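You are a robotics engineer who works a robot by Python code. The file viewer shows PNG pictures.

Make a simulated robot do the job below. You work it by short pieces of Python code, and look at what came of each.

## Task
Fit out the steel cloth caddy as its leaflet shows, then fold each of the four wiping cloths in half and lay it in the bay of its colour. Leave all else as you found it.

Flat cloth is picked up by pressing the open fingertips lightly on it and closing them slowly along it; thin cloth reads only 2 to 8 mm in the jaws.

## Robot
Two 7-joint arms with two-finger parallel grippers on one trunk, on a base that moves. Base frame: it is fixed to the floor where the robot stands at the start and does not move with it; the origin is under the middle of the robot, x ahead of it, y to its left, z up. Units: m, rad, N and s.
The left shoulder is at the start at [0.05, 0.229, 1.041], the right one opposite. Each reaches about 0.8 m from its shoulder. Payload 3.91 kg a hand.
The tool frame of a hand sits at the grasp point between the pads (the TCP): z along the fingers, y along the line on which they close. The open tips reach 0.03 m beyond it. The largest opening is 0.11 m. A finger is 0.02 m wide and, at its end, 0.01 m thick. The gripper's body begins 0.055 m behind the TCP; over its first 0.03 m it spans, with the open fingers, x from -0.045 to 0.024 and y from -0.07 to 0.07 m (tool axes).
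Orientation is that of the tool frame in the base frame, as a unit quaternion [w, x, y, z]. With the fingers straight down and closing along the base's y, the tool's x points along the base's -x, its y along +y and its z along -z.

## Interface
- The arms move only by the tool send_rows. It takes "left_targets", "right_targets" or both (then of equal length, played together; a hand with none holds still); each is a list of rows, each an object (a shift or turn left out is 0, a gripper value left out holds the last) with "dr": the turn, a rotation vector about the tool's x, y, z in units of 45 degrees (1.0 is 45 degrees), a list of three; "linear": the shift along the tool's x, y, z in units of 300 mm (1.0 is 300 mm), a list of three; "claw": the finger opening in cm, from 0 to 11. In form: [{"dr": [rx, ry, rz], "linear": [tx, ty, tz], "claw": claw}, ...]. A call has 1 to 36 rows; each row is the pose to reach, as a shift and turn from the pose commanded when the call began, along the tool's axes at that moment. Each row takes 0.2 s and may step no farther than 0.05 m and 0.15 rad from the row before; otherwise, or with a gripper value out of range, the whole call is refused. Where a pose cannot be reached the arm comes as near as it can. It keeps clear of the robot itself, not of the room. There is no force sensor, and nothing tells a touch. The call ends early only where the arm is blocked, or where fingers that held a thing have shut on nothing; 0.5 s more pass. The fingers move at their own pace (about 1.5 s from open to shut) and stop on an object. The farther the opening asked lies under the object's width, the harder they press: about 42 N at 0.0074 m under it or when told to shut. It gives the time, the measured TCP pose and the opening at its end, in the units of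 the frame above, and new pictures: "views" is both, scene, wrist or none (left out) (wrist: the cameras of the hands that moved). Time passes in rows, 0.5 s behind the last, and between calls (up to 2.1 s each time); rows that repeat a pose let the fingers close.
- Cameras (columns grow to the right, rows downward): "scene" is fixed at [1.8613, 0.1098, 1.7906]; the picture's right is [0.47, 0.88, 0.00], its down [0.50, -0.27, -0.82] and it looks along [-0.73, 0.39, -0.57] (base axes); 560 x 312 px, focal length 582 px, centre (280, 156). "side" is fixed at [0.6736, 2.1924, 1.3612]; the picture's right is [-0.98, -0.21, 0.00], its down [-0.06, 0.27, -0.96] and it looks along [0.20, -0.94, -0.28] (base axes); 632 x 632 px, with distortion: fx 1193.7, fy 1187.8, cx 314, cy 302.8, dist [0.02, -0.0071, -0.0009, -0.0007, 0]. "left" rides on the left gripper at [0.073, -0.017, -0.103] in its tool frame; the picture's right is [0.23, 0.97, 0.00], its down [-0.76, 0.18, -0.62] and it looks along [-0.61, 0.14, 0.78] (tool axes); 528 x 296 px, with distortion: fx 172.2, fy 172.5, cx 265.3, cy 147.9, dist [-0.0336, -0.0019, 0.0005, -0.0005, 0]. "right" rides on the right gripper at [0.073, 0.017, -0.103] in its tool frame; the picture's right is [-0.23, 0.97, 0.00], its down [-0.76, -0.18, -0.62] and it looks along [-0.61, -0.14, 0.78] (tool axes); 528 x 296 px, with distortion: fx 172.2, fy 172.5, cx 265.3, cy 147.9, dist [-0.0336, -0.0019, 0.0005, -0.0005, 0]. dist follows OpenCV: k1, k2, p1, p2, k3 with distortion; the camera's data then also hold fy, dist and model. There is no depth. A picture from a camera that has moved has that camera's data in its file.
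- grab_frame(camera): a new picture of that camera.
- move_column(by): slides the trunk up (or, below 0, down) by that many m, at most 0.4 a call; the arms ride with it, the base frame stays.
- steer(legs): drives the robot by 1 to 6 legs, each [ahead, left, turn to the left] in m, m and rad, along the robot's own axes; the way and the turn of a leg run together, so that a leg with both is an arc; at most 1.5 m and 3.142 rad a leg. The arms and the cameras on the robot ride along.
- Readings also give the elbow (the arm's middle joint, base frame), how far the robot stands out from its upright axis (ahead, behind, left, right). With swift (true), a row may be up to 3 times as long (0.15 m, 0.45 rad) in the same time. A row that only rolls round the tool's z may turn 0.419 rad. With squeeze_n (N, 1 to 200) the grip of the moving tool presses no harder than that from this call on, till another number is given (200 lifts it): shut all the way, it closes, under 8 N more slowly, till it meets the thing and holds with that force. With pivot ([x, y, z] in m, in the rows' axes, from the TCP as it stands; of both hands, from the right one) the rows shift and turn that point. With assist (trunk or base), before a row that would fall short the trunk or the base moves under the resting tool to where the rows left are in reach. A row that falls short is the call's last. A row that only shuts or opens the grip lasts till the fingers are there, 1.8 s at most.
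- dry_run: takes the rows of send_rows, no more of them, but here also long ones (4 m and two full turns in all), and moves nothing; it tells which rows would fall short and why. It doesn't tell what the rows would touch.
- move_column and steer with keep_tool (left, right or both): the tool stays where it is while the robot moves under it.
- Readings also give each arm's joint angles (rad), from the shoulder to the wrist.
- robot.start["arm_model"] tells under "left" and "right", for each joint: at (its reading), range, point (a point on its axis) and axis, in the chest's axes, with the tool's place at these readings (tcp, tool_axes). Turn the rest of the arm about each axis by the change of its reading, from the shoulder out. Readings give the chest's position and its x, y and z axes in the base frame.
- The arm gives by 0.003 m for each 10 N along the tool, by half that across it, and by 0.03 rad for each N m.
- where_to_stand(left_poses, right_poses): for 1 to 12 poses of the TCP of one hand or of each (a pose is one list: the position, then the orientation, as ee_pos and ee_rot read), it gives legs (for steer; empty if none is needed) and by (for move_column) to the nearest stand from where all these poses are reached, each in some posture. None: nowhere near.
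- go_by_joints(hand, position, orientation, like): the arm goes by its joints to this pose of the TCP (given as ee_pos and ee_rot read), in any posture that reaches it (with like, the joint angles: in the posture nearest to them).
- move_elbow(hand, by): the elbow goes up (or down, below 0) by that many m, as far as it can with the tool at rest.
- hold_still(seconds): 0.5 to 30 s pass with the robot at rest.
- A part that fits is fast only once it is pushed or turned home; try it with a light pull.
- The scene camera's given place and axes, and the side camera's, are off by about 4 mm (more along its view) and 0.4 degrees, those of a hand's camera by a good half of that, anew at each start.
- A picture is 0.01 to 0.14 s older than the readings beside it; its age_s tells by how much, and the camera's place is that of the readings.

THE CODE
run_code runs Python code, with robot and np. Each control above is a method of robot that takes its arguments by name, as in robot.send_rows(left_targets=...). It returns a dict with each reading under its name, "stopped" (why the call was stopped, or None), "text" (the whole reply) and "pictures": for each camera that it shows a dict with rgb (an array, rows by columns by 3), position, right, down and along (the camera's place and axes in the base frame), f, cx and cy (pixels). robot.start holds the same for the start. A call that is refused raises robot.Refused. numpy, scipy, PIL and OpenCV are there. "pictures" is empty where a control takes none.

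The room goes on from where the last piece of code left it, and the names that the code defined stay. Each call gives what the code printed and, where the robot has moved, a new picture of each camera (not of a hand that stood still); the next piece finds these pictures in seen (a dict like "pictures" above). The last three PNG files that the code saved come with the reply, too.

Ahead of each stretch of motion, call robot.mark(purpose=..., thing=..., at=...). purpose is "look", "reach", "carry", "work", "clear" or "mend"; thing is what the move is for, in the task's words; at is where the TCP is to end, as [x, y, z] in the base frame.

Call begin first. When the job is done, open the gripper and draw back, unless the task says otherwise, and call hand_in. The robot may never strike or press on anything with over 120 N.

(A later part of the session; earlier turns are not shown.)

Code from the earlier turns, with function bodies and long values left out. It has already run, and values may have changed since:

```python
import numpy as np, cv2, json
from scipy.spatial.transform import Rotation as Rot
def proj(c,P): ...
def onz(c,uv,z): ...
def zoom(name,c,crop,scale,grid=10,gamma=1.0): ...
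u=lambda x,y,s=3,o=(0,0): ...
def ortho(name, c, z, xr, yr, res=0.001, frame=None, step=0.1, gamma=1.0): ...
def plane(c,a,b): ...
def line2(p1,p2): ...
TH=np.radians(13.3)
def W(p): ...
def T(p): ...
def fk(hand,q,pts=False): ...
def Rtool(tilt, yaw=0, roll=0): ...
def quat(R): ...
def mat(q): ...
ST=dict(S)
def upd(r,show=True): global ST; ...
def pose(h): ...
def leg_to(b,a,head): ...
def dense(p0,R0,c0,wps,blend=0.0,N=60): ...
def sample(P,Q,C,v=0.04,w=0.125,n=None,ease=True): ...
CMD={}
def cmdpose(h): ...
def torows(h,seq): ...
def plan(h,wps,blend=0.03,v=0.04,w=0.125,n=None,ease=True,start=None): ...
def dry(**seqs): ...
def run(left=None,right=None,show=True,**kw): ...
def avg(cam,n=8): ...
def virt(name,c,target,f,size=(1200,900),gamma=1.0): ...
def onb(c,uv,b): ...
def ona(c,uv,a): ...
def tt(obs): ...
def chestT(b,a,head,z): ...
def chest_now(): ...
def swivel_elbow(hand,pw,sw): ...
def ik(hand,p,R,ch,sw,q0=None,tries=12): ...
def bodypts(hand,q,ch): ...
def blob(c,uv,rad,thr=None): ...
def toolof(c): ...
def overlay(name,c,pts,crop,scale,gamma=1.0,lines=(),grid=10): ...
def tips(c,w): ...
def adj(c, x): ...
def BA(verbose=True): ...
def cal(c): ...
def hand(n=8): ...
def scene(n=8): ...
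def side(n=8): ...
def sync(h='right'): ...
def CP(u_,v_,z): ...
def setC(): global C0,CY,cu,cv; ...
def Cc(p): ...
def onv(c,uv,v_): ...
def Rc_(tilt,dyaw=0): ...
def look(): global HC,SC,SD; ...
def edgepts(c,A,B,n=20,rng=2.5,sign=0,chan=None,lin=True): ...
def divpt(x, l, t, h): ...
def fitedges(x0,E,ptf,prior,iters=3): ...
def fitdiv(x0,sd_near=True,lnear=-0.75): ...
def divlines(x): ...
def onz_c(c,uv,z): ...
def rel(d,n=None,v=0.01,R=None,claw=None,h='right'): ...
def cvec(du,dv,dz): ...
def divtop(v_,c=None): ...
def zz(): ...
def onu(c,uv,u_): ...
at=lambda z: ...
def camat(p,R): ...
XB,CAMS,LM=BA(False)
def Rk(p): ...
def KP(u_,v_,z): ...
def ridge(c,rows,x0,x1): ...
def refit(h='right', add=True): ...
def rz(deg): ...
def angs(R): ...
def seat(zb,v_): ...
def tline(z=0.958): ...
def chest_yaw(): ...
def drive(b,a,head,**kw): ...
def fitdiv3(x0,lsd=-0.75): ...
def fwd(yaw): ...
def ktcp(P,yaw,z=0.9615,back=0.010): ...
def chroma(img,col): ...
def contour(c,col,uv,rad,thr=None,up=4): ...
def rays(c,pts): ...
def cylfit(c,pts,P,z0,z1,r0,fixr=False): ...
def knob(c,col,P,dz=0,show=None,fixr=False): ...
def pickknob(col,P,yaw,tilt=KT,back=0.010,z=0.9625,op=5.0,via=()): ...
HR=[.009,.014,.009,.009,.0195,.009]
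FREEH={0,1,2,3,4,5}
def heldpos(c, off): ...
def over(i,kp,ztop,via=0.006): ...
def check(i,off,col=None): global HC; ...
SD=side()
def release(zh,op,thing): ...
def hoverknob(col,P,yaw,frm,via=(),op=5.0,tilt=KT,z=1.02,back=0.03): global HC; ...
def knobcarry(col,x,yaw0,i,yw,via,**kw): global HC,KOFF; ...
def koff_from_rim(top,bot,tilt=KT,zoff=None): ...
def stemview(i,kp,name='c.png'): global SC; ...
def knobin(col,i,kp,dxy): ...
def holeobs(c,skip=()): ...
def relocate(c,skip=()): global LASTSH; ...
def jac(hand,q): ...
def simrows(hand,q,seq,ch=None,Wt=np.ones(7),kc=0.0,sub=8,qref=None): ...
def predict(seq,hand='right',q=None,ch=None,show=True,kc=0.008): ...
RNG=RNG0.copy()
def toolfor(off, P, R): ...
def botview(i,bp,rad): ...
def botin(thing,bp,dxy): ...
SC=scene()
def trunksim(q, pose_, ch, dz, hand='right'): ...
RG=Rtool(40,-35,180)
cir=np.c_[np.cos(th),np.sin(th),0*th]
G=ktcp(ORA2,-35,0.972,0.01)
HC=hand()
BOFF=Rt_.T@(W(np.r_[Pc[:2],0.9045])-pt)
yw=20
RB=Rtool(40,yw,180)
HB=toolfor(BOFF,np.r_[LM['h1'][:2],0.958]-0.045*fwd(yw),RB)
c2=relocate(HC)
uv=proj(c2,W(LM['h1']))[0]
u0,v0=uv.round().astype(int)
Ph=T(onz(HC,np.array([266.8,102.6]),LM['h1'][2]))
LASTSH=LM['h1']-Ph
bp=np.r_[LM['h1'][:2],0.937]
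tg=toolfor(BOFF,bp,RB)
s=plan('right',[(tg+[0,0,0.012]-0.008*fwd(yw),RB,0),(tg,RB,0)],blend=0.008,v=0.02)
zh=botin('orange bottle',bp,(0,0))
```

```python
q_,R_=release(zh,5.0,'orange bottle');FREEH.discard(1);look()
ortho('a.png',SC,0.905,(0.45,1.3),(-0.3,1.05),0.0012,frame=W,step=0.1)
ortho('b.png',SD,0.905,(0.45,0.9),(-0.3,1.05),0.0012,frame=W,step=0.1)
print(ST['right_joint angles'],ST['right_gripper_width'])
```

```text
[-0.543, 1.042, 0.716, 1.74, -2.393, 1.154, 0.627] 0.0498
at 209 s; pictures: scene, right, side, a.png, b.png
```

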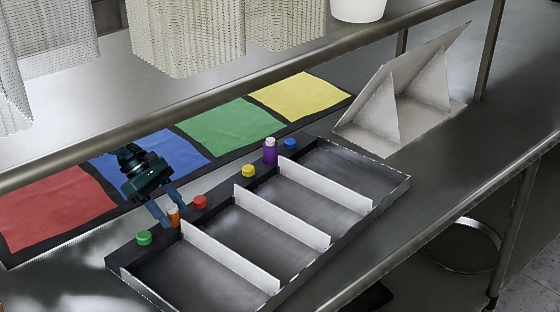

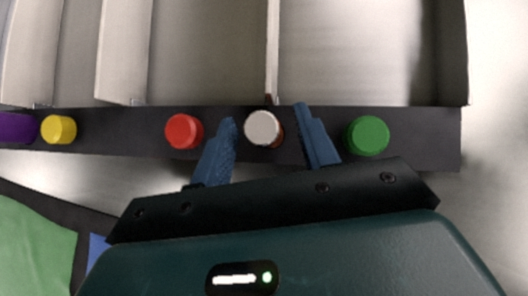

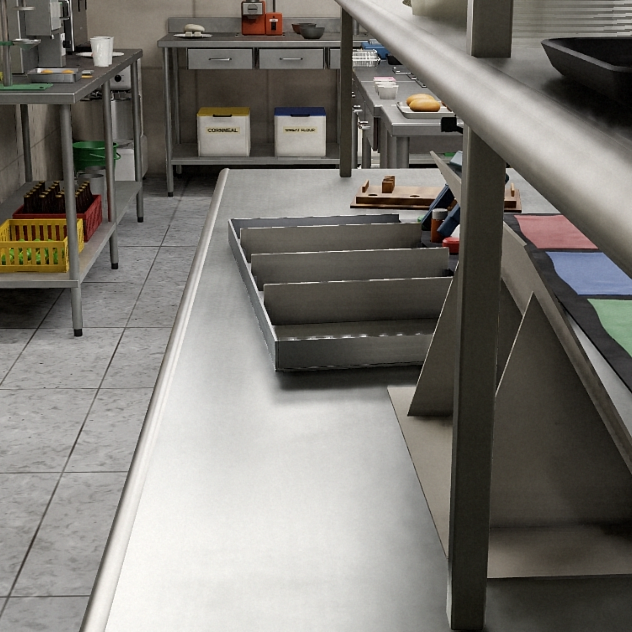

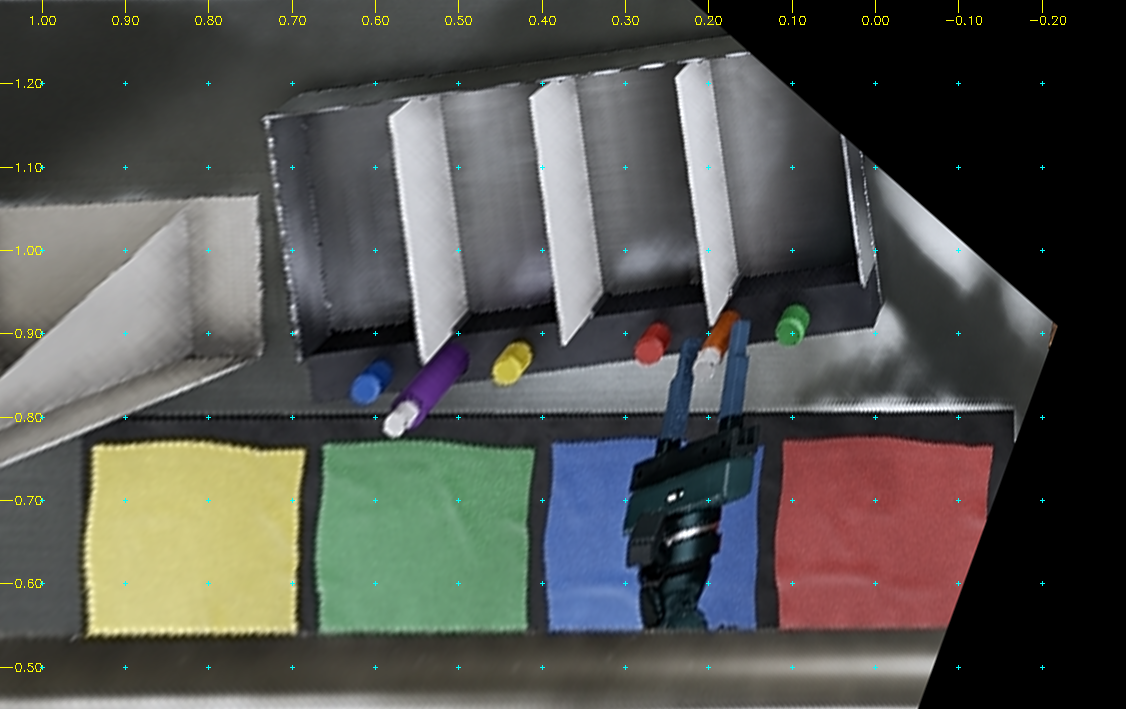

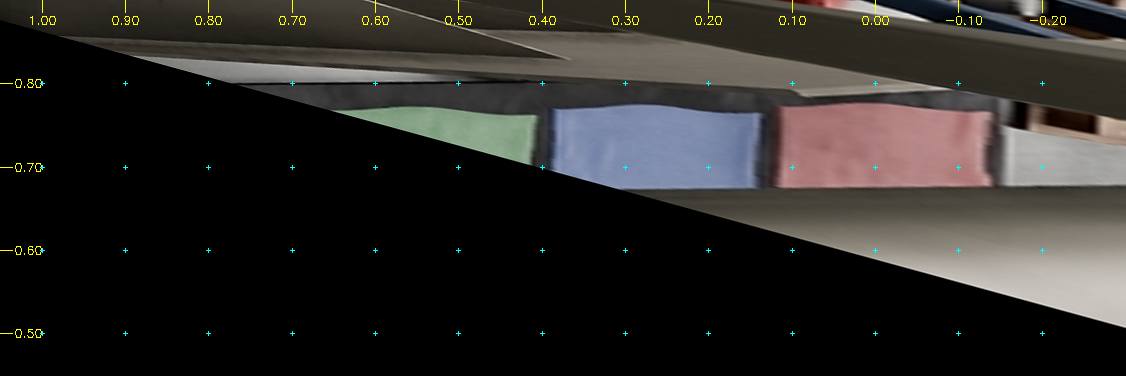

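```python
def chest_at(b,a,head,z): return (np.r_[W([b,a,0])[:2],z],rz(np.degrees(TH)+head))
print(chest_at(0.18,0.1293,63.1,1.207),chest_now())
def Ra(t): return Rot.from_rotvec(-np.radians(t)*W(np.array([0,1.,0]))).as_matrix()   # lean fingers toward +b
def Rf(h,t=0): return Ra(t)@Rtool(0,90 if h=='left' else -90,180)
print(T(Rf('left',45)[:,2]),T(Rf('left',45)[:,0]),T(Rf('right',45)[:,0]))
def basesim(hand,q,pose_,st0,st1,n=12):
    out=[]
    for t in np.linspace(0,1,n+1)[1:]:
        ch_=chest_at(*(np.array(st0)*(1-t)+np.array(st1)*t))
        p,R=fk(hand,q);q=simrows(hand,q,[(pose_[0],pose_[1],0)],ch_,kc=0.008,sub=3)[-1];out.append((q,bodypts(hand,q,ch_)))
    E=np.array([o[1]['el'] for o in out]);print('basesim q',q.round(2),'elbow z %.3f..%.3f'%(E[:,2].min(),E[:,2].max()),'bmax %.2f'%E[:,0].max(),E[-1].round(3),'err %.4f'%np.linalg.norm(out[-1][1]['tcp']-T(pose_[0])))
    return q
p0=T(CMD['right'][0]);ST0=(0.18,0.1293,63.1,1.207);ST1=(0.10,-0.01,0,1.207)
for P1,t1,y1 in[((0.72,0.06,1.04),25,-10),((0.70,-0.05,1.04),20,-40),((0.75,0.1,1.04),35,0)]:
    s=plan('right',[(p0-0.04*fwd(20)+[0,0,0.035],Rtool(40,20,180),5),(P1,Rtool(t1,y1,180),6)],blend=0.02)
    Q=predict(s);q1=basesim('right',Q[-1],s[-1],ST0,ST1)
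    s2=plan('right',[((0.65,-0.11,0.98),Rf('right'),6)],start=s[-1]);Q2=predict(s2,q=q1,ch=chest_at(*ST1));print()
for sw in(-60,-30,0,30,60,90,120):
    print(sw,ik('left',W(np.array([0.65,0.09,1.0])),Rf('left'),chest_at(*ST1),sw))
```

```text
(array([0.1454, 0.1672, 1.207 ]), array([[ 0.2351, -0.972 ,  0.    ],
       [ 0.972 ,  0.2351,  0.    ],
       [ 0.    ,  0.    ,  1.    ]])) (array([0.1427, 0.1667, 1.2077]), array([[ 0.2301, -0.9732,  0.    ],
       [ 0.9732,  0.2301,  0.    ],
       [ 0.    ,  0.    ,  1.    ]]))
[ 0.7071 -0.     -0.7071] [ 0.  1. -0.] [ 0. -1.  0.]
pred q [-0.82  0.76  1.25  2.48 -2.21  2.    1.2 ] elbow z 1.040..1.072 end [ 0.541 -0.165  1.06 ] lip clear el 0.152 wr 0.019 wr z max 1.212 err 0.0000 limit margin [0.13 1.16 1.32 0.04 0.47 0.01 1.8 ]
basesim q [-0.96  2.57  1.04  1.86 -1.59  1.13  1.47] elbow z 1.084..1.354 bmax 0.60 [ 0.376 -0.393  1.354] err 0.2458
pred q [-0.96  2.57  0.79  1.75 -1.1   1.08  2.45] elbow z 1.350..1.354 end [ 0.377 -0.396  1.35 ] lip clear el 0.259 wr 0.073 wr z max 1.280 err 0.2414 limit margin [0.   0.   1.53 0.65 1.29 0.82 0.55]

pred q [-0.96  0.51  1.45  2.37 -2.21  2.01  1.33] elbow z 1.027..1.072 end [ 0.461 -0.193  1.055] lip clear el 0.153 wr 0.013 wr z max 1.206 err 0.0237 limit margin [0.   0.91 1.12 0.14 0.44 0.   1.67]
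basesim q [-0.96  2.57  0.98  1.79 -1.47  1.28  1.83] elbow z 1.078..1.353 bmax 0.55 [ 0.376 -0.394  1.353] err 0.1825
pred q [-0.96  2.57  0.79  1.75 -1.1   1.08  2.45] elbow z 1.350..1.353 end [ 0.377 -0.396  1.35 ] lip clear el 0.259 wr 0.072 wr z max 1.273 err 0.1795 limit margin [0.   0.   1.59 0.73 1.42 0.73 0.55]

pred q [-0.69  0.78  1.06  2.47 -2.45  1.88  1.03] elbow z 1.040..1.072 end [ 0.555 -0.143  1.04 ] lip clear el 0.152 wr 0.031 wr z max 1.196 err 0.0000 limit margin [0.27 1.18 1.51 0.04 0.41 0.12 1.97]
basesim q [-0.96  2.57  1.03  1.88 -1.79  1.01  1.44] elbow z 1.068..1.354 bmax 0.61 [ 0.376 -0.394  1.354] err 0.2746
pred q [-0.96  2.57  0.79  1.75 -1.1   1.08  2.45] elbow z 1.350..1.354 end [ 0.377 -0.396  1.35 ] lip clear el 0.259 wr 0.073 wr z max 1.275 err 0.2701 limit margin [0.   0.   1.53 0.62 1.09 0.85 0.55]

-60 ([], array([0.3678, 0.0167, 1.1167]), np.float64(0.5166526879829427))
-30 ([], array([0.3808, 0.0751, 1.0569]), np.float64(0.5166526879829427))
0 ([], array([0.4005, 0.1544, 1.035 ]), np.float64(0.5166526879829427))
30 ([], array([0.4216, 0.2333, 1.0569]), np.float64(0.5166526879829427))
60 ([array([ 1.2344,  0.2886, -1.05  ,  1.2588, -2.0229,  1.8466,  2.3917]), array([ 1.2344,  0.2886, -1.0497,  1.259 ,  1.1186, -1.8468, -0.7499])], array([0.4385, 0.2907, 1.1167]), np.float64(0.5166526879829427))
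90 ([array([ 1.5419,  0.3654, -1.5796,  1.2588, -1.5906,  1.5443,  2.4645]), array([ 1.5419,  0.3654, -1.5794,  1.2588,  1.5509, -1.5445, -0.677 ])], array([0.4465, 0.3112, 1.1983]), np.float64(0.5166526879829427))
120 ([array([ 1.8477,  0.2835, -2.108 ,  1.2588, -1.1563,  1.2395,  2.4028]), array([ 1.8477,  0.2836, -2.1078,  1.2587,  1.9852, -1.2396, -0.7387])], array([0.4437, 0.2893, 1.2799]), np.float64(0.5166526879829427))
at 209 s; pictures: none, as the robot has not moved
```

```python
import itertools,io,contextlib
def basesim(hand,q,pose_,st0,st1,n=12,show=True):
    out=[]
    for t in np.linspace(0,1,n+1)[1:]:
        ch0=chest_at(*(np.array(st0)+(t-1/n)*(np.array(st1)-st0)));ch_=chest_at(*(np.array(st0)*(1-t)+np.array(st1)*t))
        q=simrows(hand,q,[(pose_[0],pose_[1],0)],ch_,kc=0.008,sub=3)[-1];out.append((q,bodypts(hand,q,ch_)))
    E=np.array([o[1]['el'] for o in out]);QQ=np.array([o[0] for o in out]);marg=np.minimum(QQ-RNG[:,0],RNG[:,1]-QQ).min(0)
    if show: print('basesim q',q.round(2),'elbow z %.3f..%.3f'%(E[:,2].min(),E[:,2].max()),'bmax %.2f'%E[:,0].max(),E[-1].round(3),'err %.4f'%np.linalg.norm(out[-1][1]['tcp']-T(pose_[0])),'marg',marg.round(2),'j2max %.2f'%QQ[:,1].max())
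    return q
for P1,t1,y1 in[((0.82,0.0,1.02),55,10),((0.82,-0.05,1.02),55,-10),((0.8,0.05,1.02),60,20),((0.82,0.05,1.02),65,0),((0.8,0.0,1.0),50,30),((0.8,0.0,1.0),60,50),((0.78,0.1,1.0),65,45)]:
    print(P1,t1,y1)
    s=plan('right',[(p0-0.04*fwd(20)+[0,0,0.035],Rtool(42,20,180),5),(P1,Rtool(t1,y1,180),6)],blend=0.02)
    Q=predict(s);q1=basesim('right',Q[-1],s[-1],ST0,ST1)
```

```text
(0.82, 0.0, 1.02) 55 10
pred q [-0.84  0.37  1.27  2.28 -2.5   1.11  0.44] elbow z 1.015..1.071 end [ 0.429 -0.171  1.015] lip clear el 0.155 wr 0.075 wr z max 1.147 err 0.0000 limit margin [0.11 0.77 1.3  0.23 0.35 0.73 2.38]
basesim q [ 1.16 -0.01 -0.98  0.92 -2.84  0.95  0.72] elbow z 1.008..1.092 bmax 0.51 [ 0.438 -0.219  1.092] err 0.0000 marg [0.22 0.39 1.47 0.23 0.   0.71 2.17] j2max 0.95
(0.82, -0.05, 1.02) 55 -10
pred q [-0.8   0.37  1.26  2.29 -2.77  1.29  0.71] elbow z 1.007..1.071 end [ 0.431 -0.164  1.007] lip clear el 0.155 wr 0.074 wr z max 1.147 err 0.0000 limit margin [0.15 0.77 1.31 0.23 0.09 0.67 2.29]
basesim q [ 1.27  0.03 -1.25  0.91 -2.85  1.14  1.17] elbow z 1.002..1.122 bmax 0.53 [ 0.449 -0.23   1.122] err 0.0000 marg [0.18 0.43 1.32 0.23 0.   0.55 1.62] j2max 1.26
(0.8, 0.05, 1.02) 60 20
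pred q [-0.86  0.33  1.17  2.36 -2.5   0.95  0.38] elbow z 1.015..1.071 end [ 0.415 -0.172  1.015] lip clear el 0.155 wr 0.077 wr z max 1.146 err 0.0000 limit margin [0.09 0.73 1.39 0.15 0.34 0.74 2.38]
basesim q [ 1.13 -0.01 -1.05  1.   -2.82  0.82  0.69] elbow z 0.992..1.083 bmax 0.51 [ 0.434 -0.218  1.083] err 0.0000 marg [0.23 0.39 1.52 0.16 0.   0.84 2.11] j2max 0.89
(0.82, 0.05, 1.02) 65 0
pred q [-0.73  0.45  1.14  2.35 -2.86  1.21  0.72] elbow z 1.000..1.071 end [ 0.461 -0.152  1.   ] lip clear el 0.155 wr 0.080 wr z max 1.146 err 0.0394 limit margin [0.22 0.85 1.43 0.16 0.   0.73 2.25]
basesim q [ 1.38 -0.15 -1.61  0.74 -2.83  0.91  1.42] elbow z 0.984..1.147 bmax 0.45 [ 0.448 -0.173  1.147] err 0.0026 marg [0.24 0.25 0.96 0.12 0.   0.8  1.59] j2max 0.79
(0.8, 0.0, 1.0) 50 30
pred q [-0.94  0.34  1.34  2.18 -2.02  1.02 -0.06] elbow z 1.032..1.071 end [ 0.41  -0.187  1.036] lip clear el 0.155 wr 0.078 wr z max 1.146 err 0.0000 limit margin [0.01 0.74 1.23 0.33 0.45 0.74 2.38]
basesim q [ 1.05  0.03 -0.78  0.99 -2.54  0.94  0.12] elbow z 1.021..1.066 bmax 0.49 [ 0.427 -0.235  1.066] err 0.0000 marg [0.09 0.43 1.37 0.32 0.3  0.88 2.49] j2max 1.09
(0.8, 0.0, 1.0) 60 50
pred q [-0.91  0.32  1.37  1.98 -1.49  0.99 -0.74] elbow z 1.028..1.071 end [ 0.407 -0.182  1.028] lip clear el 0.154 wr 0.084 wr z max 1.145 err 0.0000 limit margin [0.04 0.72 1.2  0.44 0.46 0.75 2.26]
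basesim q [ 1.03  0.08 -0.7   0.9  -2.01  0.79 -0.57] elbow z 1.019..1.060 bmax 0.47 [ 0.423 -0.252  1.06 ] err 0.0000 marg [0.09 0.48 1.33 0.5  0.78 1.07 2.37] j2max 1.05
(0.78, 0.1, 1.0) 65 45
pred q [-0.95  0.34  1.1   2.25 -1.95  0.65 -0.24] elbow z 1.026..1.071 end [ 0.41  -0.185  1.033] lip clear el 0.154 wr 0.084 wr z max 1.145 err 0.0000 limit margin [0.01 0.74 1.47 0.26 0.45 0.75 2.38]
basesim q [ 0.96 -0.13 -0.68  0.9  -2.4   0.64 -0.29] elbow z 0.967..1.044 bmax 0.47 [ 0.409 -0.186  1.044] err 0.0000 marg [0.16 0.27 1.61 0.26 0.32 1.13 2.72] j2max 0.73
at 209 s; pictures: none, as the robot has not moved
```

```python
def tcpfor(tip,R,d=0.03): return np.asarray(tip,float)-d*T(R[:,2])
def foldpath(h,a_,bc=0.65,ztop=1.02,bend=0.585,start=None):
    w1=[(tcpfor((bc+0.01,a_,0.96),Rf(h,20)),Rf(h,20),0),(tcpfor((bc+0.035,a_,ztop),Rf(h,45)),Rf(h,45),0)]
    s1=plan(h,w1,blend=0.02,v=0.025,start=start)
    w2=[(tcpfor((bc+0.0,a_,ztop-0.04),Rf(h,48)),Rf(h,48),0),(tcpfor((bend,a_,0.92),Rf(h,50)),Rf(h,50),0)]
    s2=plan(h,w2,blend=0.02,v=0.02,start=s1[-1]);return s1,s2
for P1,t1,y1 in[((0.8,0.0,1.01),50,30),((0.8,-0.02,1.01),50,20),((0.8,0.03,1.01),50,25)]:
    print(P1,t1,y1)
    s=plan('right',[(p0-0.04*fwd(20)+[0,0,0.035],Rtool(42,20,180),5),(P1,Rtool(t1,y1,180),6)],blend=0.02)
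    Q=predict(s);q1=basesim('right',Q[-1],s[-1],ST0,ST1);ch1=chest_at(*ST1)
    s2=plan('right',[((0.65,-0.11,0.99),Rf('right'),6),((0.65,-0.11,0.935),Rf('right'),6)],start=s[-1]);Q2=predict(s2,q=q1,ch=ch1)
    f1,f2=foldpath('right',-0.11,start=s2[-1]);Q3=predict(f1,q=Q2[-1],ch=ch1);Q4=predict(f2,q=Q3[-1],ch=ch1)
    print(bodypts('right',Q4[-1],ch1))
print('left now',bodypts('left',np.array(ST['left_joint angles']),ch1))
```

```text
(0.8, 0.0, 1.01) 50 30
pred q [-0.93  0.35  1.37  2.19 -2.01  1.06 -0.05] elbow z 1.032..1.071 end [ 0.413 -0.186  1.035] lip clear el 0.155 wr 0.074 wr z max 1.147 err 0.0000 limit margin [0.02 0.75 1.2  0.32 0.46 0.73 2.38]
basesim q [ 1.08  0.04 -0.8   1.   -2.52  0.95  0.14] elbow z 1.029..1.082 bmax 0.50 [ 0.43  -0.238  1.072] err 0.0000 marg [0.1  0.45 1.34 0.31 0.32 0.88 2.45] j2max 1.15
pred q [ 0.95  0.14 -0.71  1.22 -2.46  1.91  2.2 ] elbow z 1.040..1.070 end [ 0.41 -0.27  1.04] lip clear el 0.271 wr 0.045 wr z max 1.181 err 0.0000 limit margin [1.9  0.38 1.76 1.   0.03 0.   0.8 ]
pred q [ 0.88  0.34 -0.81  1.84 -2.84  1.65  2.41] elbow z 1.028..1.037 end [ 0.387 -0.33   1.028] lip clear el 0.308 wr 0.088 wr z max 1.176 err 0.0000 limit margin [1.83 0.56 1.76 0.68 0.03 0.11 0.59]
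pred q [ 1.05  0.65 -1.43  2.13 -2.86  1.5   3.  ] elbow z 1.023..1.080 end [ 0.375 -0.411  1.08 ] lip clear el 0.309 wr 0.144 wr z max 1.167 err 0.0280 limit margin [1.8  0.76 1.13 0.39 0.   0.37 0.  ]
{'el': array([ 0.3753, -0.411 ,  1.0798]), 'wr': array([ 0.434 , -0.1162,  1.0878]), 'tcp': array([ 0.5768, -0.1156,  0.9624]), 'tip': array([ 0.5993, -0.1154,  0.9426]), 'cam': array([ 0.4887, -0.189 ,  1.0179])}
(0.8, -0.02, 1.01) 50 20
pred q [-0.92  0.31  1.37  2.23 -2.17  1.08  0.13] elbow z 1.028..1.071 end [ 0.404 -0.183  1.03 ] lip clear el 0.154 wr 0.074 wr z max 1.146 err 0.0000 limit margin [0.03 0.71 1.2  0.28 0.45 0.73 2.38]
basesim q [ 1.04  0.05 -0.78  1.07 -2.71  1.02  0.36] elbow z 1.020..1.063 bmax 0.49 [ 0.425 -0.24   1.063] err 0.0000 marg [0.12 0.45 1.34 0.27 0.14 0.78 2.32] j2max 1.07
pred q [ 0.95  0.15 -0.72  1.22 -2.45  1.91  2.21] elbow z 1.041..1.062 end [ 0.41  -0.271  1.041] lip clear el 0.279 wr 0.044 wr z max 1.181 err 0.0000 limit margin [1.91 0.38 1.78 1.06 0.   0.   0.79]
pred q [ 0.88  0.35 -0.81  1.84 -2.83  1.64  2.42] elbow z 1.030..1.039 end [ 0.388 -0.332  1.03 ] lip clear el 0.307 wr 0.088 wr z max 1.176 err 0.0000 limit margin [1.84 0.57 1.75 0.68 0.03 0.11 0.58]
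pred q [ 1.05  0.65 -1.43  2.13 -2.86  1.5   3.  ] elbow z 1.023..1.080 end [ 0.375 -0.411  1.08 ] lip clear el 0.309 wr 0.144 wr z max 1.167 err 0.0280 limit margin [1.8  0.76 1.13 0.39 0.   0.37 0.  ]
{'el': array([ 0.3753, -0.411 ,  1.0798]), 'wr': array([ 0.434 , -0.1162,  1.0878]), 'tcp': array([ 0.5768, -0.1156,  0.9624]), 'tip': array([ 0.5993, -0.1154,  0.9426]), 'cam': array([ 0.4887, -0.189 ,  1.0179])}
(0.8, 0.03, 1.01) 50 25
pred q [-0.9   0.39  1.28  2.27 -2.22  1.1   0.19] elbow z 1.028..1.071 end [ 0.429 -0.181  1.029] lip clear el 0.154 wr 0.074 wr z max 1.146 err 0.0000 limit margin [0.06 0.79 1.29 0.24 0.45 0.74 2.38]
basesim q [ 1.1  -0.05 -0.81  0.93 -2.67  0.96  0.29] elbow z 1.022..1.078 bmax 0.51 [ 0.431 -0.208  1.078] err 0.0000 marg [0.16 0.35 1.45 0.24 0.17 0.79 2.31] j2max 1.08
pred q [ 0.95  0.14 -0.71  1.22 -2.46  1.91  2.21] elbow z 1.040..1.075 end [ 0.41  -0.271  1.04 ] lip clear el 0.267 wr 0.045 wr z max 1.181 err 0.0000 limit margin [1.88 0.35 1.75 0.93 0.   0.   0.79]
pred q [ 0.88  0.35 -0.81  1.84 -2.83  1.64  2.42] elbow z 1.029..1.038 end [ 0.388 -0.331  1.029] lip clear el 0.307 wr 0.088 wr z max 1.176 err 0.0000 limit margin [1.84 0.57 1.75 0.68 0.03 0.11 0.58]
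pred q [ 1.05  0.65 -1.43  2.13 -2.86  1.5   3.  ] elbow z 1.024..1.080 end [ 0.375 -0.411  1.08 ] lip clear el 0.309 wr 0.144 wr z max 1.167 err 0.0280 limit margin [1.81 0.76 1.13 0.39 0.   0.37 0.  ]
{'el': array([ 0.3753, -0.411 ,  1.0798]), 'wr': array([ 0.434 , -0.1162,  1.0878]), 'tcp': array([ 0.5768, -0.1156,  0.9624]), 'tip': array([ 0.5993, -0.1154,  0.9426]), 'cam': array([ 0.4887, -0.189 ,  1.0179])}
left now {'el': array([0.1033, 0.4459, 1.4139]), 'wr': array([0.3958, 0.3908, 1.4568]), 'tcp': array([0.4297, 0.3908, 1.2698]), 'tip': array([0.435 , 0.3908, 1.2403]), 'cam': array([0.3396, 0.4081, 1.3582])}
at 209 s; pictures: none, as the robot has not moved
```

```python
def jpath(hand,qa,qb,ch,n=11):
    B=[bodypts(hand,qa+(qb-qa)*t,ch) for t in np.linspace(0,1,n)];A=B[0]['tcp'];D=B[-1]['tcp']-A
    for b in B:
        x=b['tcp']-A;t=np.clip(x@D/(D@D),0,1);print('   tcp',b['tcp'].round(2),'dev %.2f'%np.linalg.norm(x-t*D),'wr',b['wr'].round(2),'el',b['el'].round(2),'cam',b['cam'].round(2))
ch1=chest_at(*ST1)
s=plan('right',[(p0-0.04*fwd(20)+[0,0,0.035],Rtool(42,20,180),5),((0.83,0.11,1.05),Rtool(50,15,180),6)],blend=0.02)
Q=predict(s)
for h,qa,P in(('right',Q[-1],(0.58,-0.11,1.04)),('left',np.array(ST['left_joint angles']),(0.58,0.09,1.04))):
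    for sw in(70,):
        qb=ik(h,W(np.array(P)),Rf(h,10),ch1,sw,q0=np.array([1.3,0.35,-1.2,1.5,1.0,-1.75,-0.75]))[0][0];print(h,sw,qa.round(2),qb.round(2));jpath(h,qa,qb,ch1)
        a_=P[1];s2=plan(h,[((0.65,a_,0.97),Rf(h),6),((0.65,a_,0.935),Rf(h),6)],start=(W(np.array(P)),Rf(h,10),6));Q2=predict(s2,h,q=qb,ch=ch1)
        f1,f2=foldpath(h,a_,start=s2[-1]);Q3=predict(f1,h,q=Q2[-1],ch=ch1);Q4=predict(f2,h,q=Q3[-1],ch=ch1)
```

```text
pred q [-0.71  0.72  1.08  2.29 -2.54  1.4   0.67] elbow z 1.034..1.071 end [ 0.539 -0.148  1.034] lip clear el 0.154 wr 0.041 wr z max 1.172 err 0.0000 limit margin [0.25 1.13 1.48 0.22 0.32 0.61 2.33]
right 70 [-0.71  0.72  1.08  2.29 -2.54  1.4   0.67] [ 1.31  0.5  -1.18  1.77  1.22 -1.81 -0.42]
   tcp [ 0.37 -0.6   1.05] dev 0.00 wr [ 0.28 -0.49  1.17] el [ 0.01 -0.46  1.03] cam [ 0.34 -0.59  1.17]
   tcp [ 0.48 -0.5   1.04] dev 0.05 wr [ 0.31 -0.48  1.14] el [ 0.05 -0.45  1.  ] cam [ 0.41 -0.54  1.14]
   tcp [ 0.54 -0.4   1.1 ] dev 0.09 wr [ 0.36 -0.46  1.12] el [ 0.09 -0.44  0.98] cam [ 0.46 -0.5   1.15]
   tcp [ 0.57 -0.35  1.17] dev 0.15 wr [ 0.4  -0.43  1.12] el [ 0.14 -0.43  0.97] cam [ 0.51 -0.46  1.16]
   tcp [ 0.6  -0.33  1.22] dev 0.21 wr [ 0.45 -0.39  1.12] el [ 0.19 -0.43  0.96] cam [ 0.55 -0.43  1.16]
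   tcp [ 0.64 -0.32  1.24] dev 0.24 wr [ 0.48 -0.34  1.13] el [ 0.24 -0.42  0.97] cam [ 0.59 -0.39  1.15]
   tcp [ 0.69 -0.28  1.22] dev 0.24 wr [ 0.51 -0.29  1.15] el [ 0.29 -0.41  0.99] cam [ 0.62 -0.33  1.13]
   tcp [ 0.72 -0.21  1.17] dev 0.21 wr [ 0.53 -0.24  1.18] el [ 0.34 -0.4   1.01] cam [ 0.62 -0.26  1.11]
   tcp [ 0.7  -0.13  1.12] dev 0.15 wr [ 0.54 -0.19  1.2 ] el [ 0.37 -0.39  1.05] cam [ 0.6  -0.21  1.1 ]
   tcp [ 0.65 -0.1   1.06] dev 0.08 wr [ 0.54 -0.14  1.21] el [ 0.4  -0.38  1.09] cam [ 0.57 -0.18  1.11]
   tcp [ 0.58 -0.11  1.04] dev 0.00 wr [ 0.55 -0.11  1.23] el [ 0.42 -0.37  1.14] cam [ 0.55 -0.18  1.14]
pred q [ 1.22  0.32 -1.24  1.22  1.19 -1.65 -0.74] elbow z 1.110..1.137 end [ 0.434 -0.319  1.11 ] lip clear el 0.234 wr 0.063 wr z max 1.216 err 0.0000 limit margin [1.67 0.72 1.32 0.82 1.64 0.22 2.26]
pred q [ 1.24  0.54 -1.27  1.84  0.59 -1.47 -0.37] elbow z 1.111..1.124 end [ 0.413 -0.382  1.124] lip clear el 0.245 wr 0.088 wr z max 1.176 err 0.0000 limit margin [1.72 0.75 1.29 0.68 1.71 0.37 2.3 ]
pred q [ 0.95  0.63 -1.45  2.13  0.15 -1.51 -0.11] elbow z 1.057..1.119 end [ 0.365 -0.406  1.057] lip clear el 0.260 wr 0.144 wr z max 1.167 err 0.0000 limit margin [1.74 0.95 1.12 0.38 2.3  0.49 2.65]
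left 70 [ 0.32  2.32  0.    1.89  2.33 -1.49  0.23] [ 1.31  0.5  -1.17  1.77  1.22 -1.81 -0.42]
   tcp [0.43 0.39 1.27] dev 0.00 wr [0.4  0.39 1.46] el [0.1  0.45 1.41] cam [0.34 0.41 1.36]
   tcp [0.43 0.42 1.24] dev 0.05 wr [0.39 0.44 1.42] el [0.1  0.48 1.37] cam [0.34 0.45 1.32]
   tcp [0.44 0.44 1.19] dev 0.09 wr [0.4  0.47 1.38] el [0.11 0.51 1.31] cam [0.35 0.48 1.28]
   tcp [0.45 0.44 1.15] dev 0.13 wr [0.42 0.48 1.33] el [0.13 0.52 1.26] cam [0.37 0.49 1.23]
   tcp [0.47 0.42 1.11] dev 0.15 wr [0.45 0.47 1.29] el [0.17 0.53 1.22] cam [0.4  0.49 1.19]
   tcp [0.5  0.38 1.07] dev 0.16 wr [0.49 0.44 1.25] el [0.21 0.52 1.18] cam [0.44 0.46 1.15]
   tcp [0.52 0.34 1.04] dev 0.15 wr [0.52 0.39 1.23] el [0.25 0.51 1.15] cam [0.48 0.42 1.12]
   tcp [0.55 0.28 1.03] dev 0.13 wr [0.55 0.33 1.21] el [0.3  0.48 1.13] cam [0.51 0.37 1.11]
   tcp [0.57 0.22 1.02] dev 0.09 wr [0.56 0.25 1.21] el [0.35 0.44 1.12] cam [0.55 0.31 1.11]
   tcp [0.58 0.15 1.03] dev 0.05 wr [0.56 0.17 1.22] el [0.39 0.4  1.13] cam [0.57 0.24 1.12]
   tcp [0.58 0.09 1.04] dev 0.00 wr [0.55 0.09 1.23] el [0.42 0.35 1.14] cam [0.58 0.16 1.14]
pred q [ 1.22  0.32 -1.24  1.22  1.18 -1.65 -0.74] elbow z 1.110..1.137 end [0.434 0.299 1.11 ] lip clear el 0.234 wr 0.063 wr z max 1.216 err 0.0000 limit margin [1.67 0.72 1.32 0.82 1.64 0.22 2.26]
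pred q [ 1.24  0.54 -1.27  1.84  0.59 -1.47 -0.38] elbow z 1.111..1.124 end [0.413 0.362 1.124] lip clear el 0.245 wr 0.088 wr z max 1.176 err 0.0000 limit margin [1.72 0.75 1.29 0.68 1.71 0.37 2.3 ]
pred q [ 0.95  0.63 -1.45  2.13  0.15 -1.51 -0.11] elbow z 1.057..1.119 end [0.365 0.386 1.057] lip clear el 0.260 wr 0.144 wr z max 1.167 err 0.0000 limit margin [1.74 0.95 1.12 0.38 2.3  0.49 2.65]
at 209 s; pictures: none, as the robot has not moved
```

```python
qa=Q[-1]
for P,t_,sw in(((0.47,-0.22,1.05),35,60),((0.5,-0.25,1.05),45,60),((0.45,-0.3,1.05),35,70)):
    qb=ik('right',W(np.array(P)),Rf('right',t_),ch1,sw,q0=np.array([1.3,0.35,-1.2,1.5,1.0,-1.75,-0.75]))[0][0];print(P,t_,sw,qb.round(2));jpath('right',qa,qb,ch1,n=8)
for P,t_,sw in(((0.55,-0.3,1.03),55,50),((0.5,-0.3,1.03),45,60),):
  for yw in (-10,-40):
    R_=Rtool(t_,yw,270 if (Rtool(t_,yw,270)[:,0]@Rf('right')[:,0])>0 else 90)
    qb=ik('right',W(np.array(P)),R_,ch1,sw,q0=np.array([1.3,0.35,-1.2,1.5,1.0,-1.75,-0.75]))[0][0];print(P,t_,yw,sw,qb.round(2));jpath('right',qa,qb,ch1,n=8)
```

```text
(0.47, -0.22, 1.05) 35 60 [ 0.73  0.89 -0.65  2.51  0.81 -1.87 -0.47]
   tcp [ 0.37 -0.6   1.05] dev 0.00 wr [ 0.28 -0.49  1.17] el [ 0.01 -0.46  1.03] cam [ 0.34 -0.59  1.17]
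   tcp [ 0.49 -0.45  1.09] dev 0.08 wr [ 0.32 -0.46  1.16] el [ 0.06 -0.46  1.01] cam [ 0.42 -0.5   1.18]
   tcp [ 0.52 -0.33  1.2 ] dev 0.16 wr [ 0.35 -0.42  1.16] el [ 0.1  -0.46  1.  ] cam [ 0.45 -0.43  1.22]
   tcp [ 0.51 -0.3   1.29] dev 0.24 wr [ 0.37 -0.37  1.17] el [ 0.15 -0.47  0.99] cam [ 0.46 -0.41  1.23]
   tcp [ 0.53 -0.31  1.3 ] dev 0.26 wr [ 0.39 -0.33  1.18] el [ 0.19 -0.47  1.  ] cam [ 0.48 -0.38  1.21]
   tcp [ 0.57 -0.29  1.24] dev 0.22 wr [ 0.39 -0.28  1.19] el [ 0.23 -0.47  1.01] cam [ 0.49 -0.34  1.17]
   tcp [ 0.56 -0.23  1.14] dev 0.12 wr [ 0.39 -0.25  1.2 ] el [ 0.27 -0.47  1.04] cam [ 0.46 -0.3   1.13]
   tcp [ 0.48 -0.22  1.05] dev 0.00 wr [ 0.38 -0.22  1.21] el [ 0.3  -0.47  1.06] cam [ 0.41 -0.29  1.13]
(0.5, -0.25, 1.05) 45 60 [ 0.47  0.97 -0.46  2.51  0.62 -1.64 -0.61]
   tcp [ 0.37 -0.6   1.05] dev 0.00 wr [ 0.28 -0.49  1.17] el [ 0.01 -0.46  1.03] cam [ 0.34 -0.59  1.17]
   tcp [ 0.49 -0.46  1.08] dev 0.06 wr [ 0.31 -0.46  1.16] el [ 0.05 -0.46  1.02] cam [ 0.42 -0.5   1.18]
   tcp [ 0.51 -0.34  1.17] dev 0.13 wr [ 0.34 -0.42  1.16] el [ 0.09 -0.47  1.01] cam [ 0.44 -0.44  1.21]
   tcp [ 0.51 -0.3   1.26] dev 0.21 wr [ 0.36 -0.38  1.16] el [ 0.13 -0.47  1.  ] cam [ 0.45 -0.41  1.23]
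   tcp [ 0.52 -0.31  1.29] dev 0.24 wr [ 0.38 -0.34  1.17] el [ 0.16 -0.48  1.01] cam [ 0.46 -0.4   1.22]
   tcp [ 0.56 -0.31  1.24] dev 0.21 wr [ 0.38 -0.31  1.18] el [ 0.2  -0.48  1.02] cam [ 0.47 -0.38  1.18]
   tcp [ 0.57 -0.28  1.15] dev 0.12 wr [ 0.38 -0.28  1.18] el [ 0.22 -0.49  1.03] cam [ 0.46 -0.34  1.13]
   tcp [ 0.51 -0.25  1.05] dev 0.00 wr [ 0.38 -0.25  1.18] el [ 0.25 -0.49  1.05] cam [ 0.42 -0.32  1.11]
(0.45, -0.3, 1.05) 35 70 [ 0.17  1.24 -0.04  2.51  1.03 -1.55 -0.69]
   tcp [ 0.37 -0.6   1.05] dev 0.00 wr [ 0.28 -0.49  1.17] el [ 0.01 -0.46  1.03] cam [ 0.34 -0.59  1.17]
   tcp [ 0.48 -0.46  1.09] dev 0.07 wr [ 0.31 -0.46  1.17] el [ 0.05 -0.47  1.03] cam [ 0.42 -0.51  1.19]
   tcp [ 0.5  -0.35  1.18] dev 0.14 wr [ 0.34 -0.43  1.18] el [ 0.08 -0.48  1.03] cam [ 0.44 -0.44  1.23]
   tcp [ 0.5  -0.31  1.27] dev 0.22 wr [ 0.35 -0.4   1.19] el [ 0.11 -0.5   1.04] cam [ 0.44 -0.43  1.25]
   tcp [ 0.52 -0.33  1.3 ] dev 0.25 wr [ 0.36 -0.37  1.2 ] el [ 0.14 -0.51  1.05] cam [ 0.46 -0.43  1.24]
   tcp [ 0.55 -0.34  1.25] dev 0.22 wr [ 0.37 -0.35  1.2 ] el [ 0.16 -0.52  1.07] cam [ 0.46 -0.42  1.2 ]
   tcp [ 0.55 -0.33  1.14] dev 0.13 wr [ 0.37 -0.33  1.21] el [ 0.18 -0.52  1.09] cam [ 0.44 -0.4   1.15]
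   tcp [ 0.47 -0.31  1.05] dev 0.00 wr [ 0.37 -0.31  1.21] el [ 0.19 -0.53  1.11] cam [ 0.4  -0.38  1.13]
(0.55, -0.3, 1.03) 55 -10 50 [ 0.19  0.82 -0.25  2.4   0.24 -1.49 -0.73]
   tcp [ 0.37 -0.6   1.05] dev 0.00 wr [ 0.28 -0.49  1.17] el [ 0.01 -0.46  1.03] cam [ 0.34 -0.59  1.17]
   tcp [ 0.48 -0.48  1.07] dev 0.04 wr [ 0.31 -0.47  1.16] el [ 0.04 -0.46  1.02] cam [ 0.41 -0.52  1.17]
   tcp [ 0.51 -0.38  1.14] dev 0.10 wr [ 0.33 -0.44  1.14] el [ 0.07 -0.46  1.  ] cam [ 0.43 -0.46  1.19]
   tcp [ 0.52 -0.34  1.21] dev 0.18 wr [ 0.36 -0.41  1.14] el [ 0.1  -0.46  1.  ] cam [ 0.44 -0.44  1.21]
   tcp [ 0.53 -0.36  1.25] dev 0.21 wr [ 0.37 -0.37  1.14] el [ 0.13 -0.46  0.99] cam [ 0.45 -0.44  1.19]
   tcp [ 0.56 -0.37  1.21] dev 0.18 wr [ 0.39 -0.34  1.14] el [ 0.15 -0.46  0.99] cam [ 0.46 -0.43  1.15]
   tcp [ 0.58 -0.35  1.13] dev 0.11 wr [ 0.39 -0.3   1.14] el [ 0.18 -0.46  0.99] cam [ 0.46 -0.39  1.11]
   tcp [ 0.55 -0.3   1.03] dev 0.00 wr [ 0.4  -0.27  1.14] el [ 0.21 -0.46  1.  ] cam [ 0.44 -0.36  1.08]
(0.55, -0.3, 1.03) 55 -40 50 [ 0.53  0.69 -0.65  2.28 -0.07 -2.01 -0.33]
   tcp [ 0.37 -0.6   1.05] dev 0.00 wr [ 0.28 -0.49  1.17] el [ 0.01 -0.46  1.03] cam [ 0.34 -0.59  1.17]
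   tcp [ 0.49 -0.48  1.07] dev 0.05 wr [ 0.31 -0.47  1.15] el [ 0.05 -0.45  1.01] cam [ 0.41 -0.52  1.17]
   tcp [ 0.53 -0.38  1.15] dev 0.12 wr [ 0.35 -0.43  1.13] el [ 0.09 -0.45  0.99] cam [ 0.45 -0.47  1.19]
   tcp [ 0.54 -0.35  1.23] dev 0.20 wr [ 0.38 -0.39  1.12] el [ 0.13 -0.45  0.98] cam [ 0.46 -0.44  1.19]
   tcp [ 0.55 -0.37  1.25] dev 0.22 wr [ 0.41 -0.34  1.12] el [ 0.17 -0.44  0.97] cam [ 0.47 -0.43  1.16]
   tcp [ 0.58 -0.38  1.2 ] dev 0.18 wr [ 0.42 -0.29  1.13] el [ 0.21 -0.44  0.98] cam [ 0.48 -0.39  1.12]
   tcp [ 0.59 -0.34  1.11] dev 0.10 wr [ 0.43 -0.24  1.14] el [ 0.25 -0.43  0.99] cam [ 0.47 -0.34  1.08]
   tcp [ 0.55 -0.3   1.03] dev 0.00 wr [ 0.43 -0.2   1.14] el [ 0.29 -0.43  1.  ] cam [ 0.43 -0.3   1.08]
(0.5, -0.3, 1.03) 45 -10 60 [ 0.21  1.   -0.25  2.51  0.51 -1.62 -0.58]
   tcp [ 0.37 -0.6   1.05] dev 0.00 wr [ 0.28 -0.49  1.17] el [ 0.01 -0.46  1.03] cam [ 0.34 -0.59  1.17]
   tcp [ 0.48 -0.47  1.08] dev 0.06 wr [ 0.31 -0.46  1.16] el [ 0.04 -0.46  1.02] cam [ 0.41 -0.51  1.18]
   tcp [ 0.51 -0.35  1.16] dev 0.13 wr [ 0.34 -0.43  1.16] el [ 0.07 -0.47  1.01] cam [ 0.44 -0.45  1.21]
   tcp [ 0.51 -0.32  1.24] dev 0.21 wr [ 0.35 -0.4   1.16] el [ 0.1  -0.48  1.01] cam [ 0.44 -0.43  1.23]
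   tcp [ 0.52 -0.34  1.27] dev 0.24 wr [ 0.37 -0.36  1.16] el [ 0.13 -0.48  1.01] cam [ 0.45 -0.42  1.21]
   tcp [ 0.55 -0.35  1.23] dev 0.21 wr [ 0.37 -0.33  1.16] el [ 0.16 -0.49  1.02] cam [ 0.46 -0.41  1.16]
   tcp [ 0.56 -0.33  1.13] dev 0.12 wr [ 0.37 -0.3   1.16] el [ 0.18 -0.49  1.03] cam [ 0.44 -0.38  1.12]
   tcp [ 0.5  -0.3   1.03] dev 0.00 wr [ 0.37 -0.28  1.16] el [ 0.2  -0.5   1.04] cam [ 0.41 -0.36  1.09]
(0.5, -0.3, 1.03) 45 -40 60 [ 0.72  0.97 -0.84  2.42  0.41 -2.01  0.03]
   tcp [ 0.37 -0.6   1.05] dev 0.00 wr [ 0.28 -0.49  1.17] el [ 0.01 -0.46  1.03] cam [ 0.34 -0.59  1.17]
   tcp [ 0.5  -0.45  1.08] dev 0.07 wr [ 0.32 -0.46  1.16] el [ 0.06 -0.46  1.01] cam [ 0.43 -0.5   1.17]
   tcp [ 0.53 -0.33  1.18] dev 0.16 wr [ 0.36 -0.41  1.15] el [ 0.1  -0.47  1.  ] cam [ 0.46 -0.44  1.2 ]
   tcp [ 0.53 -0.3   1.26] dev 0.24 wr [ 0.39 -0.37  1.15] el [ 0.15 -0.47  1.  ] cam [ 0.48 -0.41  1.21]
   tcp [ 0.55 -0.31  1.28] dev 0.26 wr [ 0.4  -0.32  1.16] el [ 0.19 -0.47  1.01] cam [ 0.5  -0.38  1.18]
   tcp [ 0.59 -0.31  1.21] dev 0.21 wr [ 0.41 -0.28  1.16] el [ 0.23 -0.48  1.03] cam [ 0.49 -0.34  1.13]
   tcp [ 0.58 -0.3   1.11] dev 0.11 wr [ 0.4  -0.25  1.16] el [ 0.26 -0.48  1.05] cam [ 0.45 -0.31  1.09]
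   tcp [ 0.5  -0.3   1.02] dev 0.00 wr [ 0.4  -0.22  1.16] el [ 0.28 -0.49  1.07] cam [ 0.39 -0.31  1.08]
at 209 s; pictures: none, as the robot has not moved
```

```python
def Rf(h,t=0): return Ra(t)@Rtool(0,90,180)
ST1=(0.10,-0.01,0,1.207);ch1=chest_at(*ST1)
s=plan('right',[(p0-0.04*fwd(20)+[0,0,0.035],Rtool(42,20,180),5),((0.8,0.03,1.01),Rtool(50,25,180),6)],blend=0.02)
Q=predict(s);q1=basesim('right',Q[-1],s[-1],ST0,ST1)
s2=plan('right',[((0.65,-0.11,0.99),Rf('right'),6),((0.65,-0.11,0.935),Rf('right'),6)],start=s[-1])
for sw in(None,60,75,90):
    qs=q1 if sw is None else ik('right',s[-1][0],s[-1][1],ch1,sw,q0=q1)[0][0]
    print(sw,qs.round(2),bodypts('right',qs,ch1)['el'].round(3))
    Q2=predict(s2,q=qs,ch=ch1)
    f1,f2=foldpath('right',-0.11,start=s2[-1]);Q3=predict(f1,q=Q2[-1],ch=ch1);Q4=predict(f2,q=Q3[-1],ch=ch1)
    s5=plan('right',[((0.5,-0.11,1.0),Rf('right',30),6),((0.65,-0.11,0.99),Rf('right'),6),((0.65,-0.11,0.935),Rf('right'),6)],start=f2[-1]);Q5=predict(s5,q=Q4[-1],ch=ch1)
```

```text
pred q [-0.9   0.39  1.28  2.27 -2.22  1.1   0.19] elbow z 1.028..1.071 end [ 0.429 -0.181  1.029] lip clear el 0.154 wr 0.074 wr z max 1.146 err 0.0000 limit margin [0.06 0.79 1.29 0.24 0.45 0.74 2.38]
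basesim q [ 1.1  -0.05 -0.81  0.93 -2.67  0.96  0.29] elbow z 1.022..1.078 bmax 0.51 [ 0.431 -0.208  1.078] err 0.0000 marg [0.16 0.35 1.45 0.24 0.17 0.79 2.31] j2max 1.08
None [ 1.1  -0.05 -0.81  0.93 -2.67  0.96  0.29] [ 0.431 -0.208  1.078]
pred q [ 1.16  0.3  -1.13  1.22 -2.05  1.7  -0.77] elbow z 1.077..1.112 end [ 0.43  -0.312  1.094] lip clear el 0.239 wr 0.041 wr z max 1.181 err 0.0000 limit margin [1.75 0.38 1.43 0.93 0.25 0.22 2.23]
pred q [ 1.2   0.53 -1.22  1.84 -2.57  1.49 -0.41] elbow z 1.096..1.113 end [ 0.411 -0.379  1.113] lip clear el 0.256 wr 0.088 wr z max 1.176 err 0.0000 limit margin [1.77 0.73 1.34 0.68 0.29 0.32 2.27]
pred q [ 1.3   0.62 -1.82  2.13 -2.86  1.45  0.17] elbow z 1.078..1.132 end [ 0.404 -0.402  1.132] lip clear el 0.259 wr 0.144 wr z max 1.167 err 0.0000 limit margin [1.67 0.94 0.75 0.38 0.   0.51 2.62]
pred q [ 1.39  0.35 -1.54  1.22 -1.72  1.48 -0.7 ] elbow z 1.139..1.179 end [ 0.443 -0.326  1.154] lip clear el 0.206 wr 0.059 wr z max 1.181 err 0.0000 limit margin [1.5  0.75 0.78 0.24 0.1  0.44 2.31]
60 [ 1.23  0.04 -1.14  0.93 -2.45  0.87  0.47] [ 0.445 -0.232  1.11 ]
pred q [ 1.3   0.34 -1.38  1.22 -1.84  1.57 -0.71] elbow z 1.111..1.151 end [ 0.439 -0.324  1.131] lip clear el 0.215 wr 0.041 wr z max 1.181 err 0.0000 limit margin [1.6  0.47 1.18 0.93 0.47 0.36 2.29]
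pred q [ 1.39  0.57 -1.45  1.84 -2.46  1.39 -0.27] elbow z 1.134..1.161 end [ 0.418 -0.389  1.161] lip clear el 0.229 wr 0.088 wr z max 1.176 err 0.0000 limit margin [1.58 0.77 1.11 0.68 0.4  0.46 2.33]
pred q [ 1.31  0.61 -1.83  2.13 -2.86  1.45  0.18] elbow z 1.107..1.157 end [ 0.405 -0.402  1.134] lip clear el 0.238 wr 0.144 wr z max 1.167 err 0.0000 limit margin [1.59 0.98 0.74 0.38 0.01 0.54 2.76]
pred q [ 1.4   0.35 -1.55  1.22 -1.71  1.48 -0.7 ] elbow z 1.141..1.181 end [ 0.444 -0.326  1.155] lip clear el 0.205 wr 0.059 wr z max 1.181 err 0.0000 limit margin [1.49 0.75 0.77 0.24 0.1  0.45 2.31]
75 [ 1.34  0.07 -1.38  0.93 -2.3   0.79  0.58] [ 0.453 -0.241  1.138]
pred q [ 1.4   0.35 -1.56  1.22 -1.7   1.47 -0.69] elbow z 1.140..1.180 end [ 0.444 -0.327  1.157] lip clear el 0.201 wr 0.041 wr z max 1.181 err 0.0000 limit margin [1.49 0.5  1.   0.93 0.62 0.47 2.31]
pred q [ 1.53  0.57 -1.63  1.84 -2.39  1.31 -0.17] elbow z 1.163..1.196 end [ 0.421 -0.39   1.196] lip clear el 0.212 wr 0.088 wr z max 1.176 err 0.0000 limit margin [1.43 0.78 0.94 0.68 0.47 0.56 2.36]
pred q [ 1.3   0.62 -1.82  2.13 -2.86  1.45  0.17] elbow z 1.131..1.192 end [ 0.403 -0.402  1.132] lip clear el 0.221 wr 0.144 wr z max 1.167 err 0.0000 limit margin [1.45 0.98 0.75 0.38 0.   0.56 2.83]
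pred q [ 1.39  0.35 -1.54  1.22 -1.72  1.48 -0.7 ] elbow z 1.139..1.179 end [ 0.443 -0.326  1.154] lip clear el 0.206 wr 0.059 wr z max 1.181 err 0.0000 limit margin [1.5  0.75 0.78 0.24 0.1  0.44 2.31]
90 [ 1.45  0.08 -1.62  0.93 -2.15  0.69  0.69] [ 0.458 -0.244  1.169]
pred q [ 1.5   0.34 -1.73  1.22 -1.57  1.38 -0.69] elbow z 1.171..1.207 end [ 0.448 -0.325  1.183] lip clear el 0.190 wr 0.041 wr z max 1.181 err 0.0000 limit margin [1.39 0.51 0.83 0.93 0.78 0.57 2.31]
pred q [ 1.68  0.55 -1.8   1.84 -2.33  1.22 -0.08] elbow z 1.190..1.232 end [ 0.423 -0.386  1.231] lip clear el 0.198 wr 0.088 wr z max 1.176 err 0.0000 limit margin [1.29 0.77 0.77 0.68 0.53 0.66 2.37]
pred q [ 1.42  0.58 -1.94  2.13 -2.82  1.42  0.27] elbow z 1.159..1.227 end [ 0.415 -0.395  1.159] lip clear el 0.211 wr 0.144 wr z max 1.167 err 0.0000 limit margin [1.31 0.96 0.62 0.38 0.04 0.59 2.73]
pred q [ 1.46  0.35 -1.66  1.22 -1.63  1.42 -0.69] elbow z 1.166..1.206 end [ 0.446 -0.326  1.171] lip clear el 0.197 wr 0.059 wr z max 1.181 err 0.0000 limit margin [1.39 0.75 0.66 0.24 0.14 0.52 2.31]
at 209 s; pictures: none, as the robot has not moved
```

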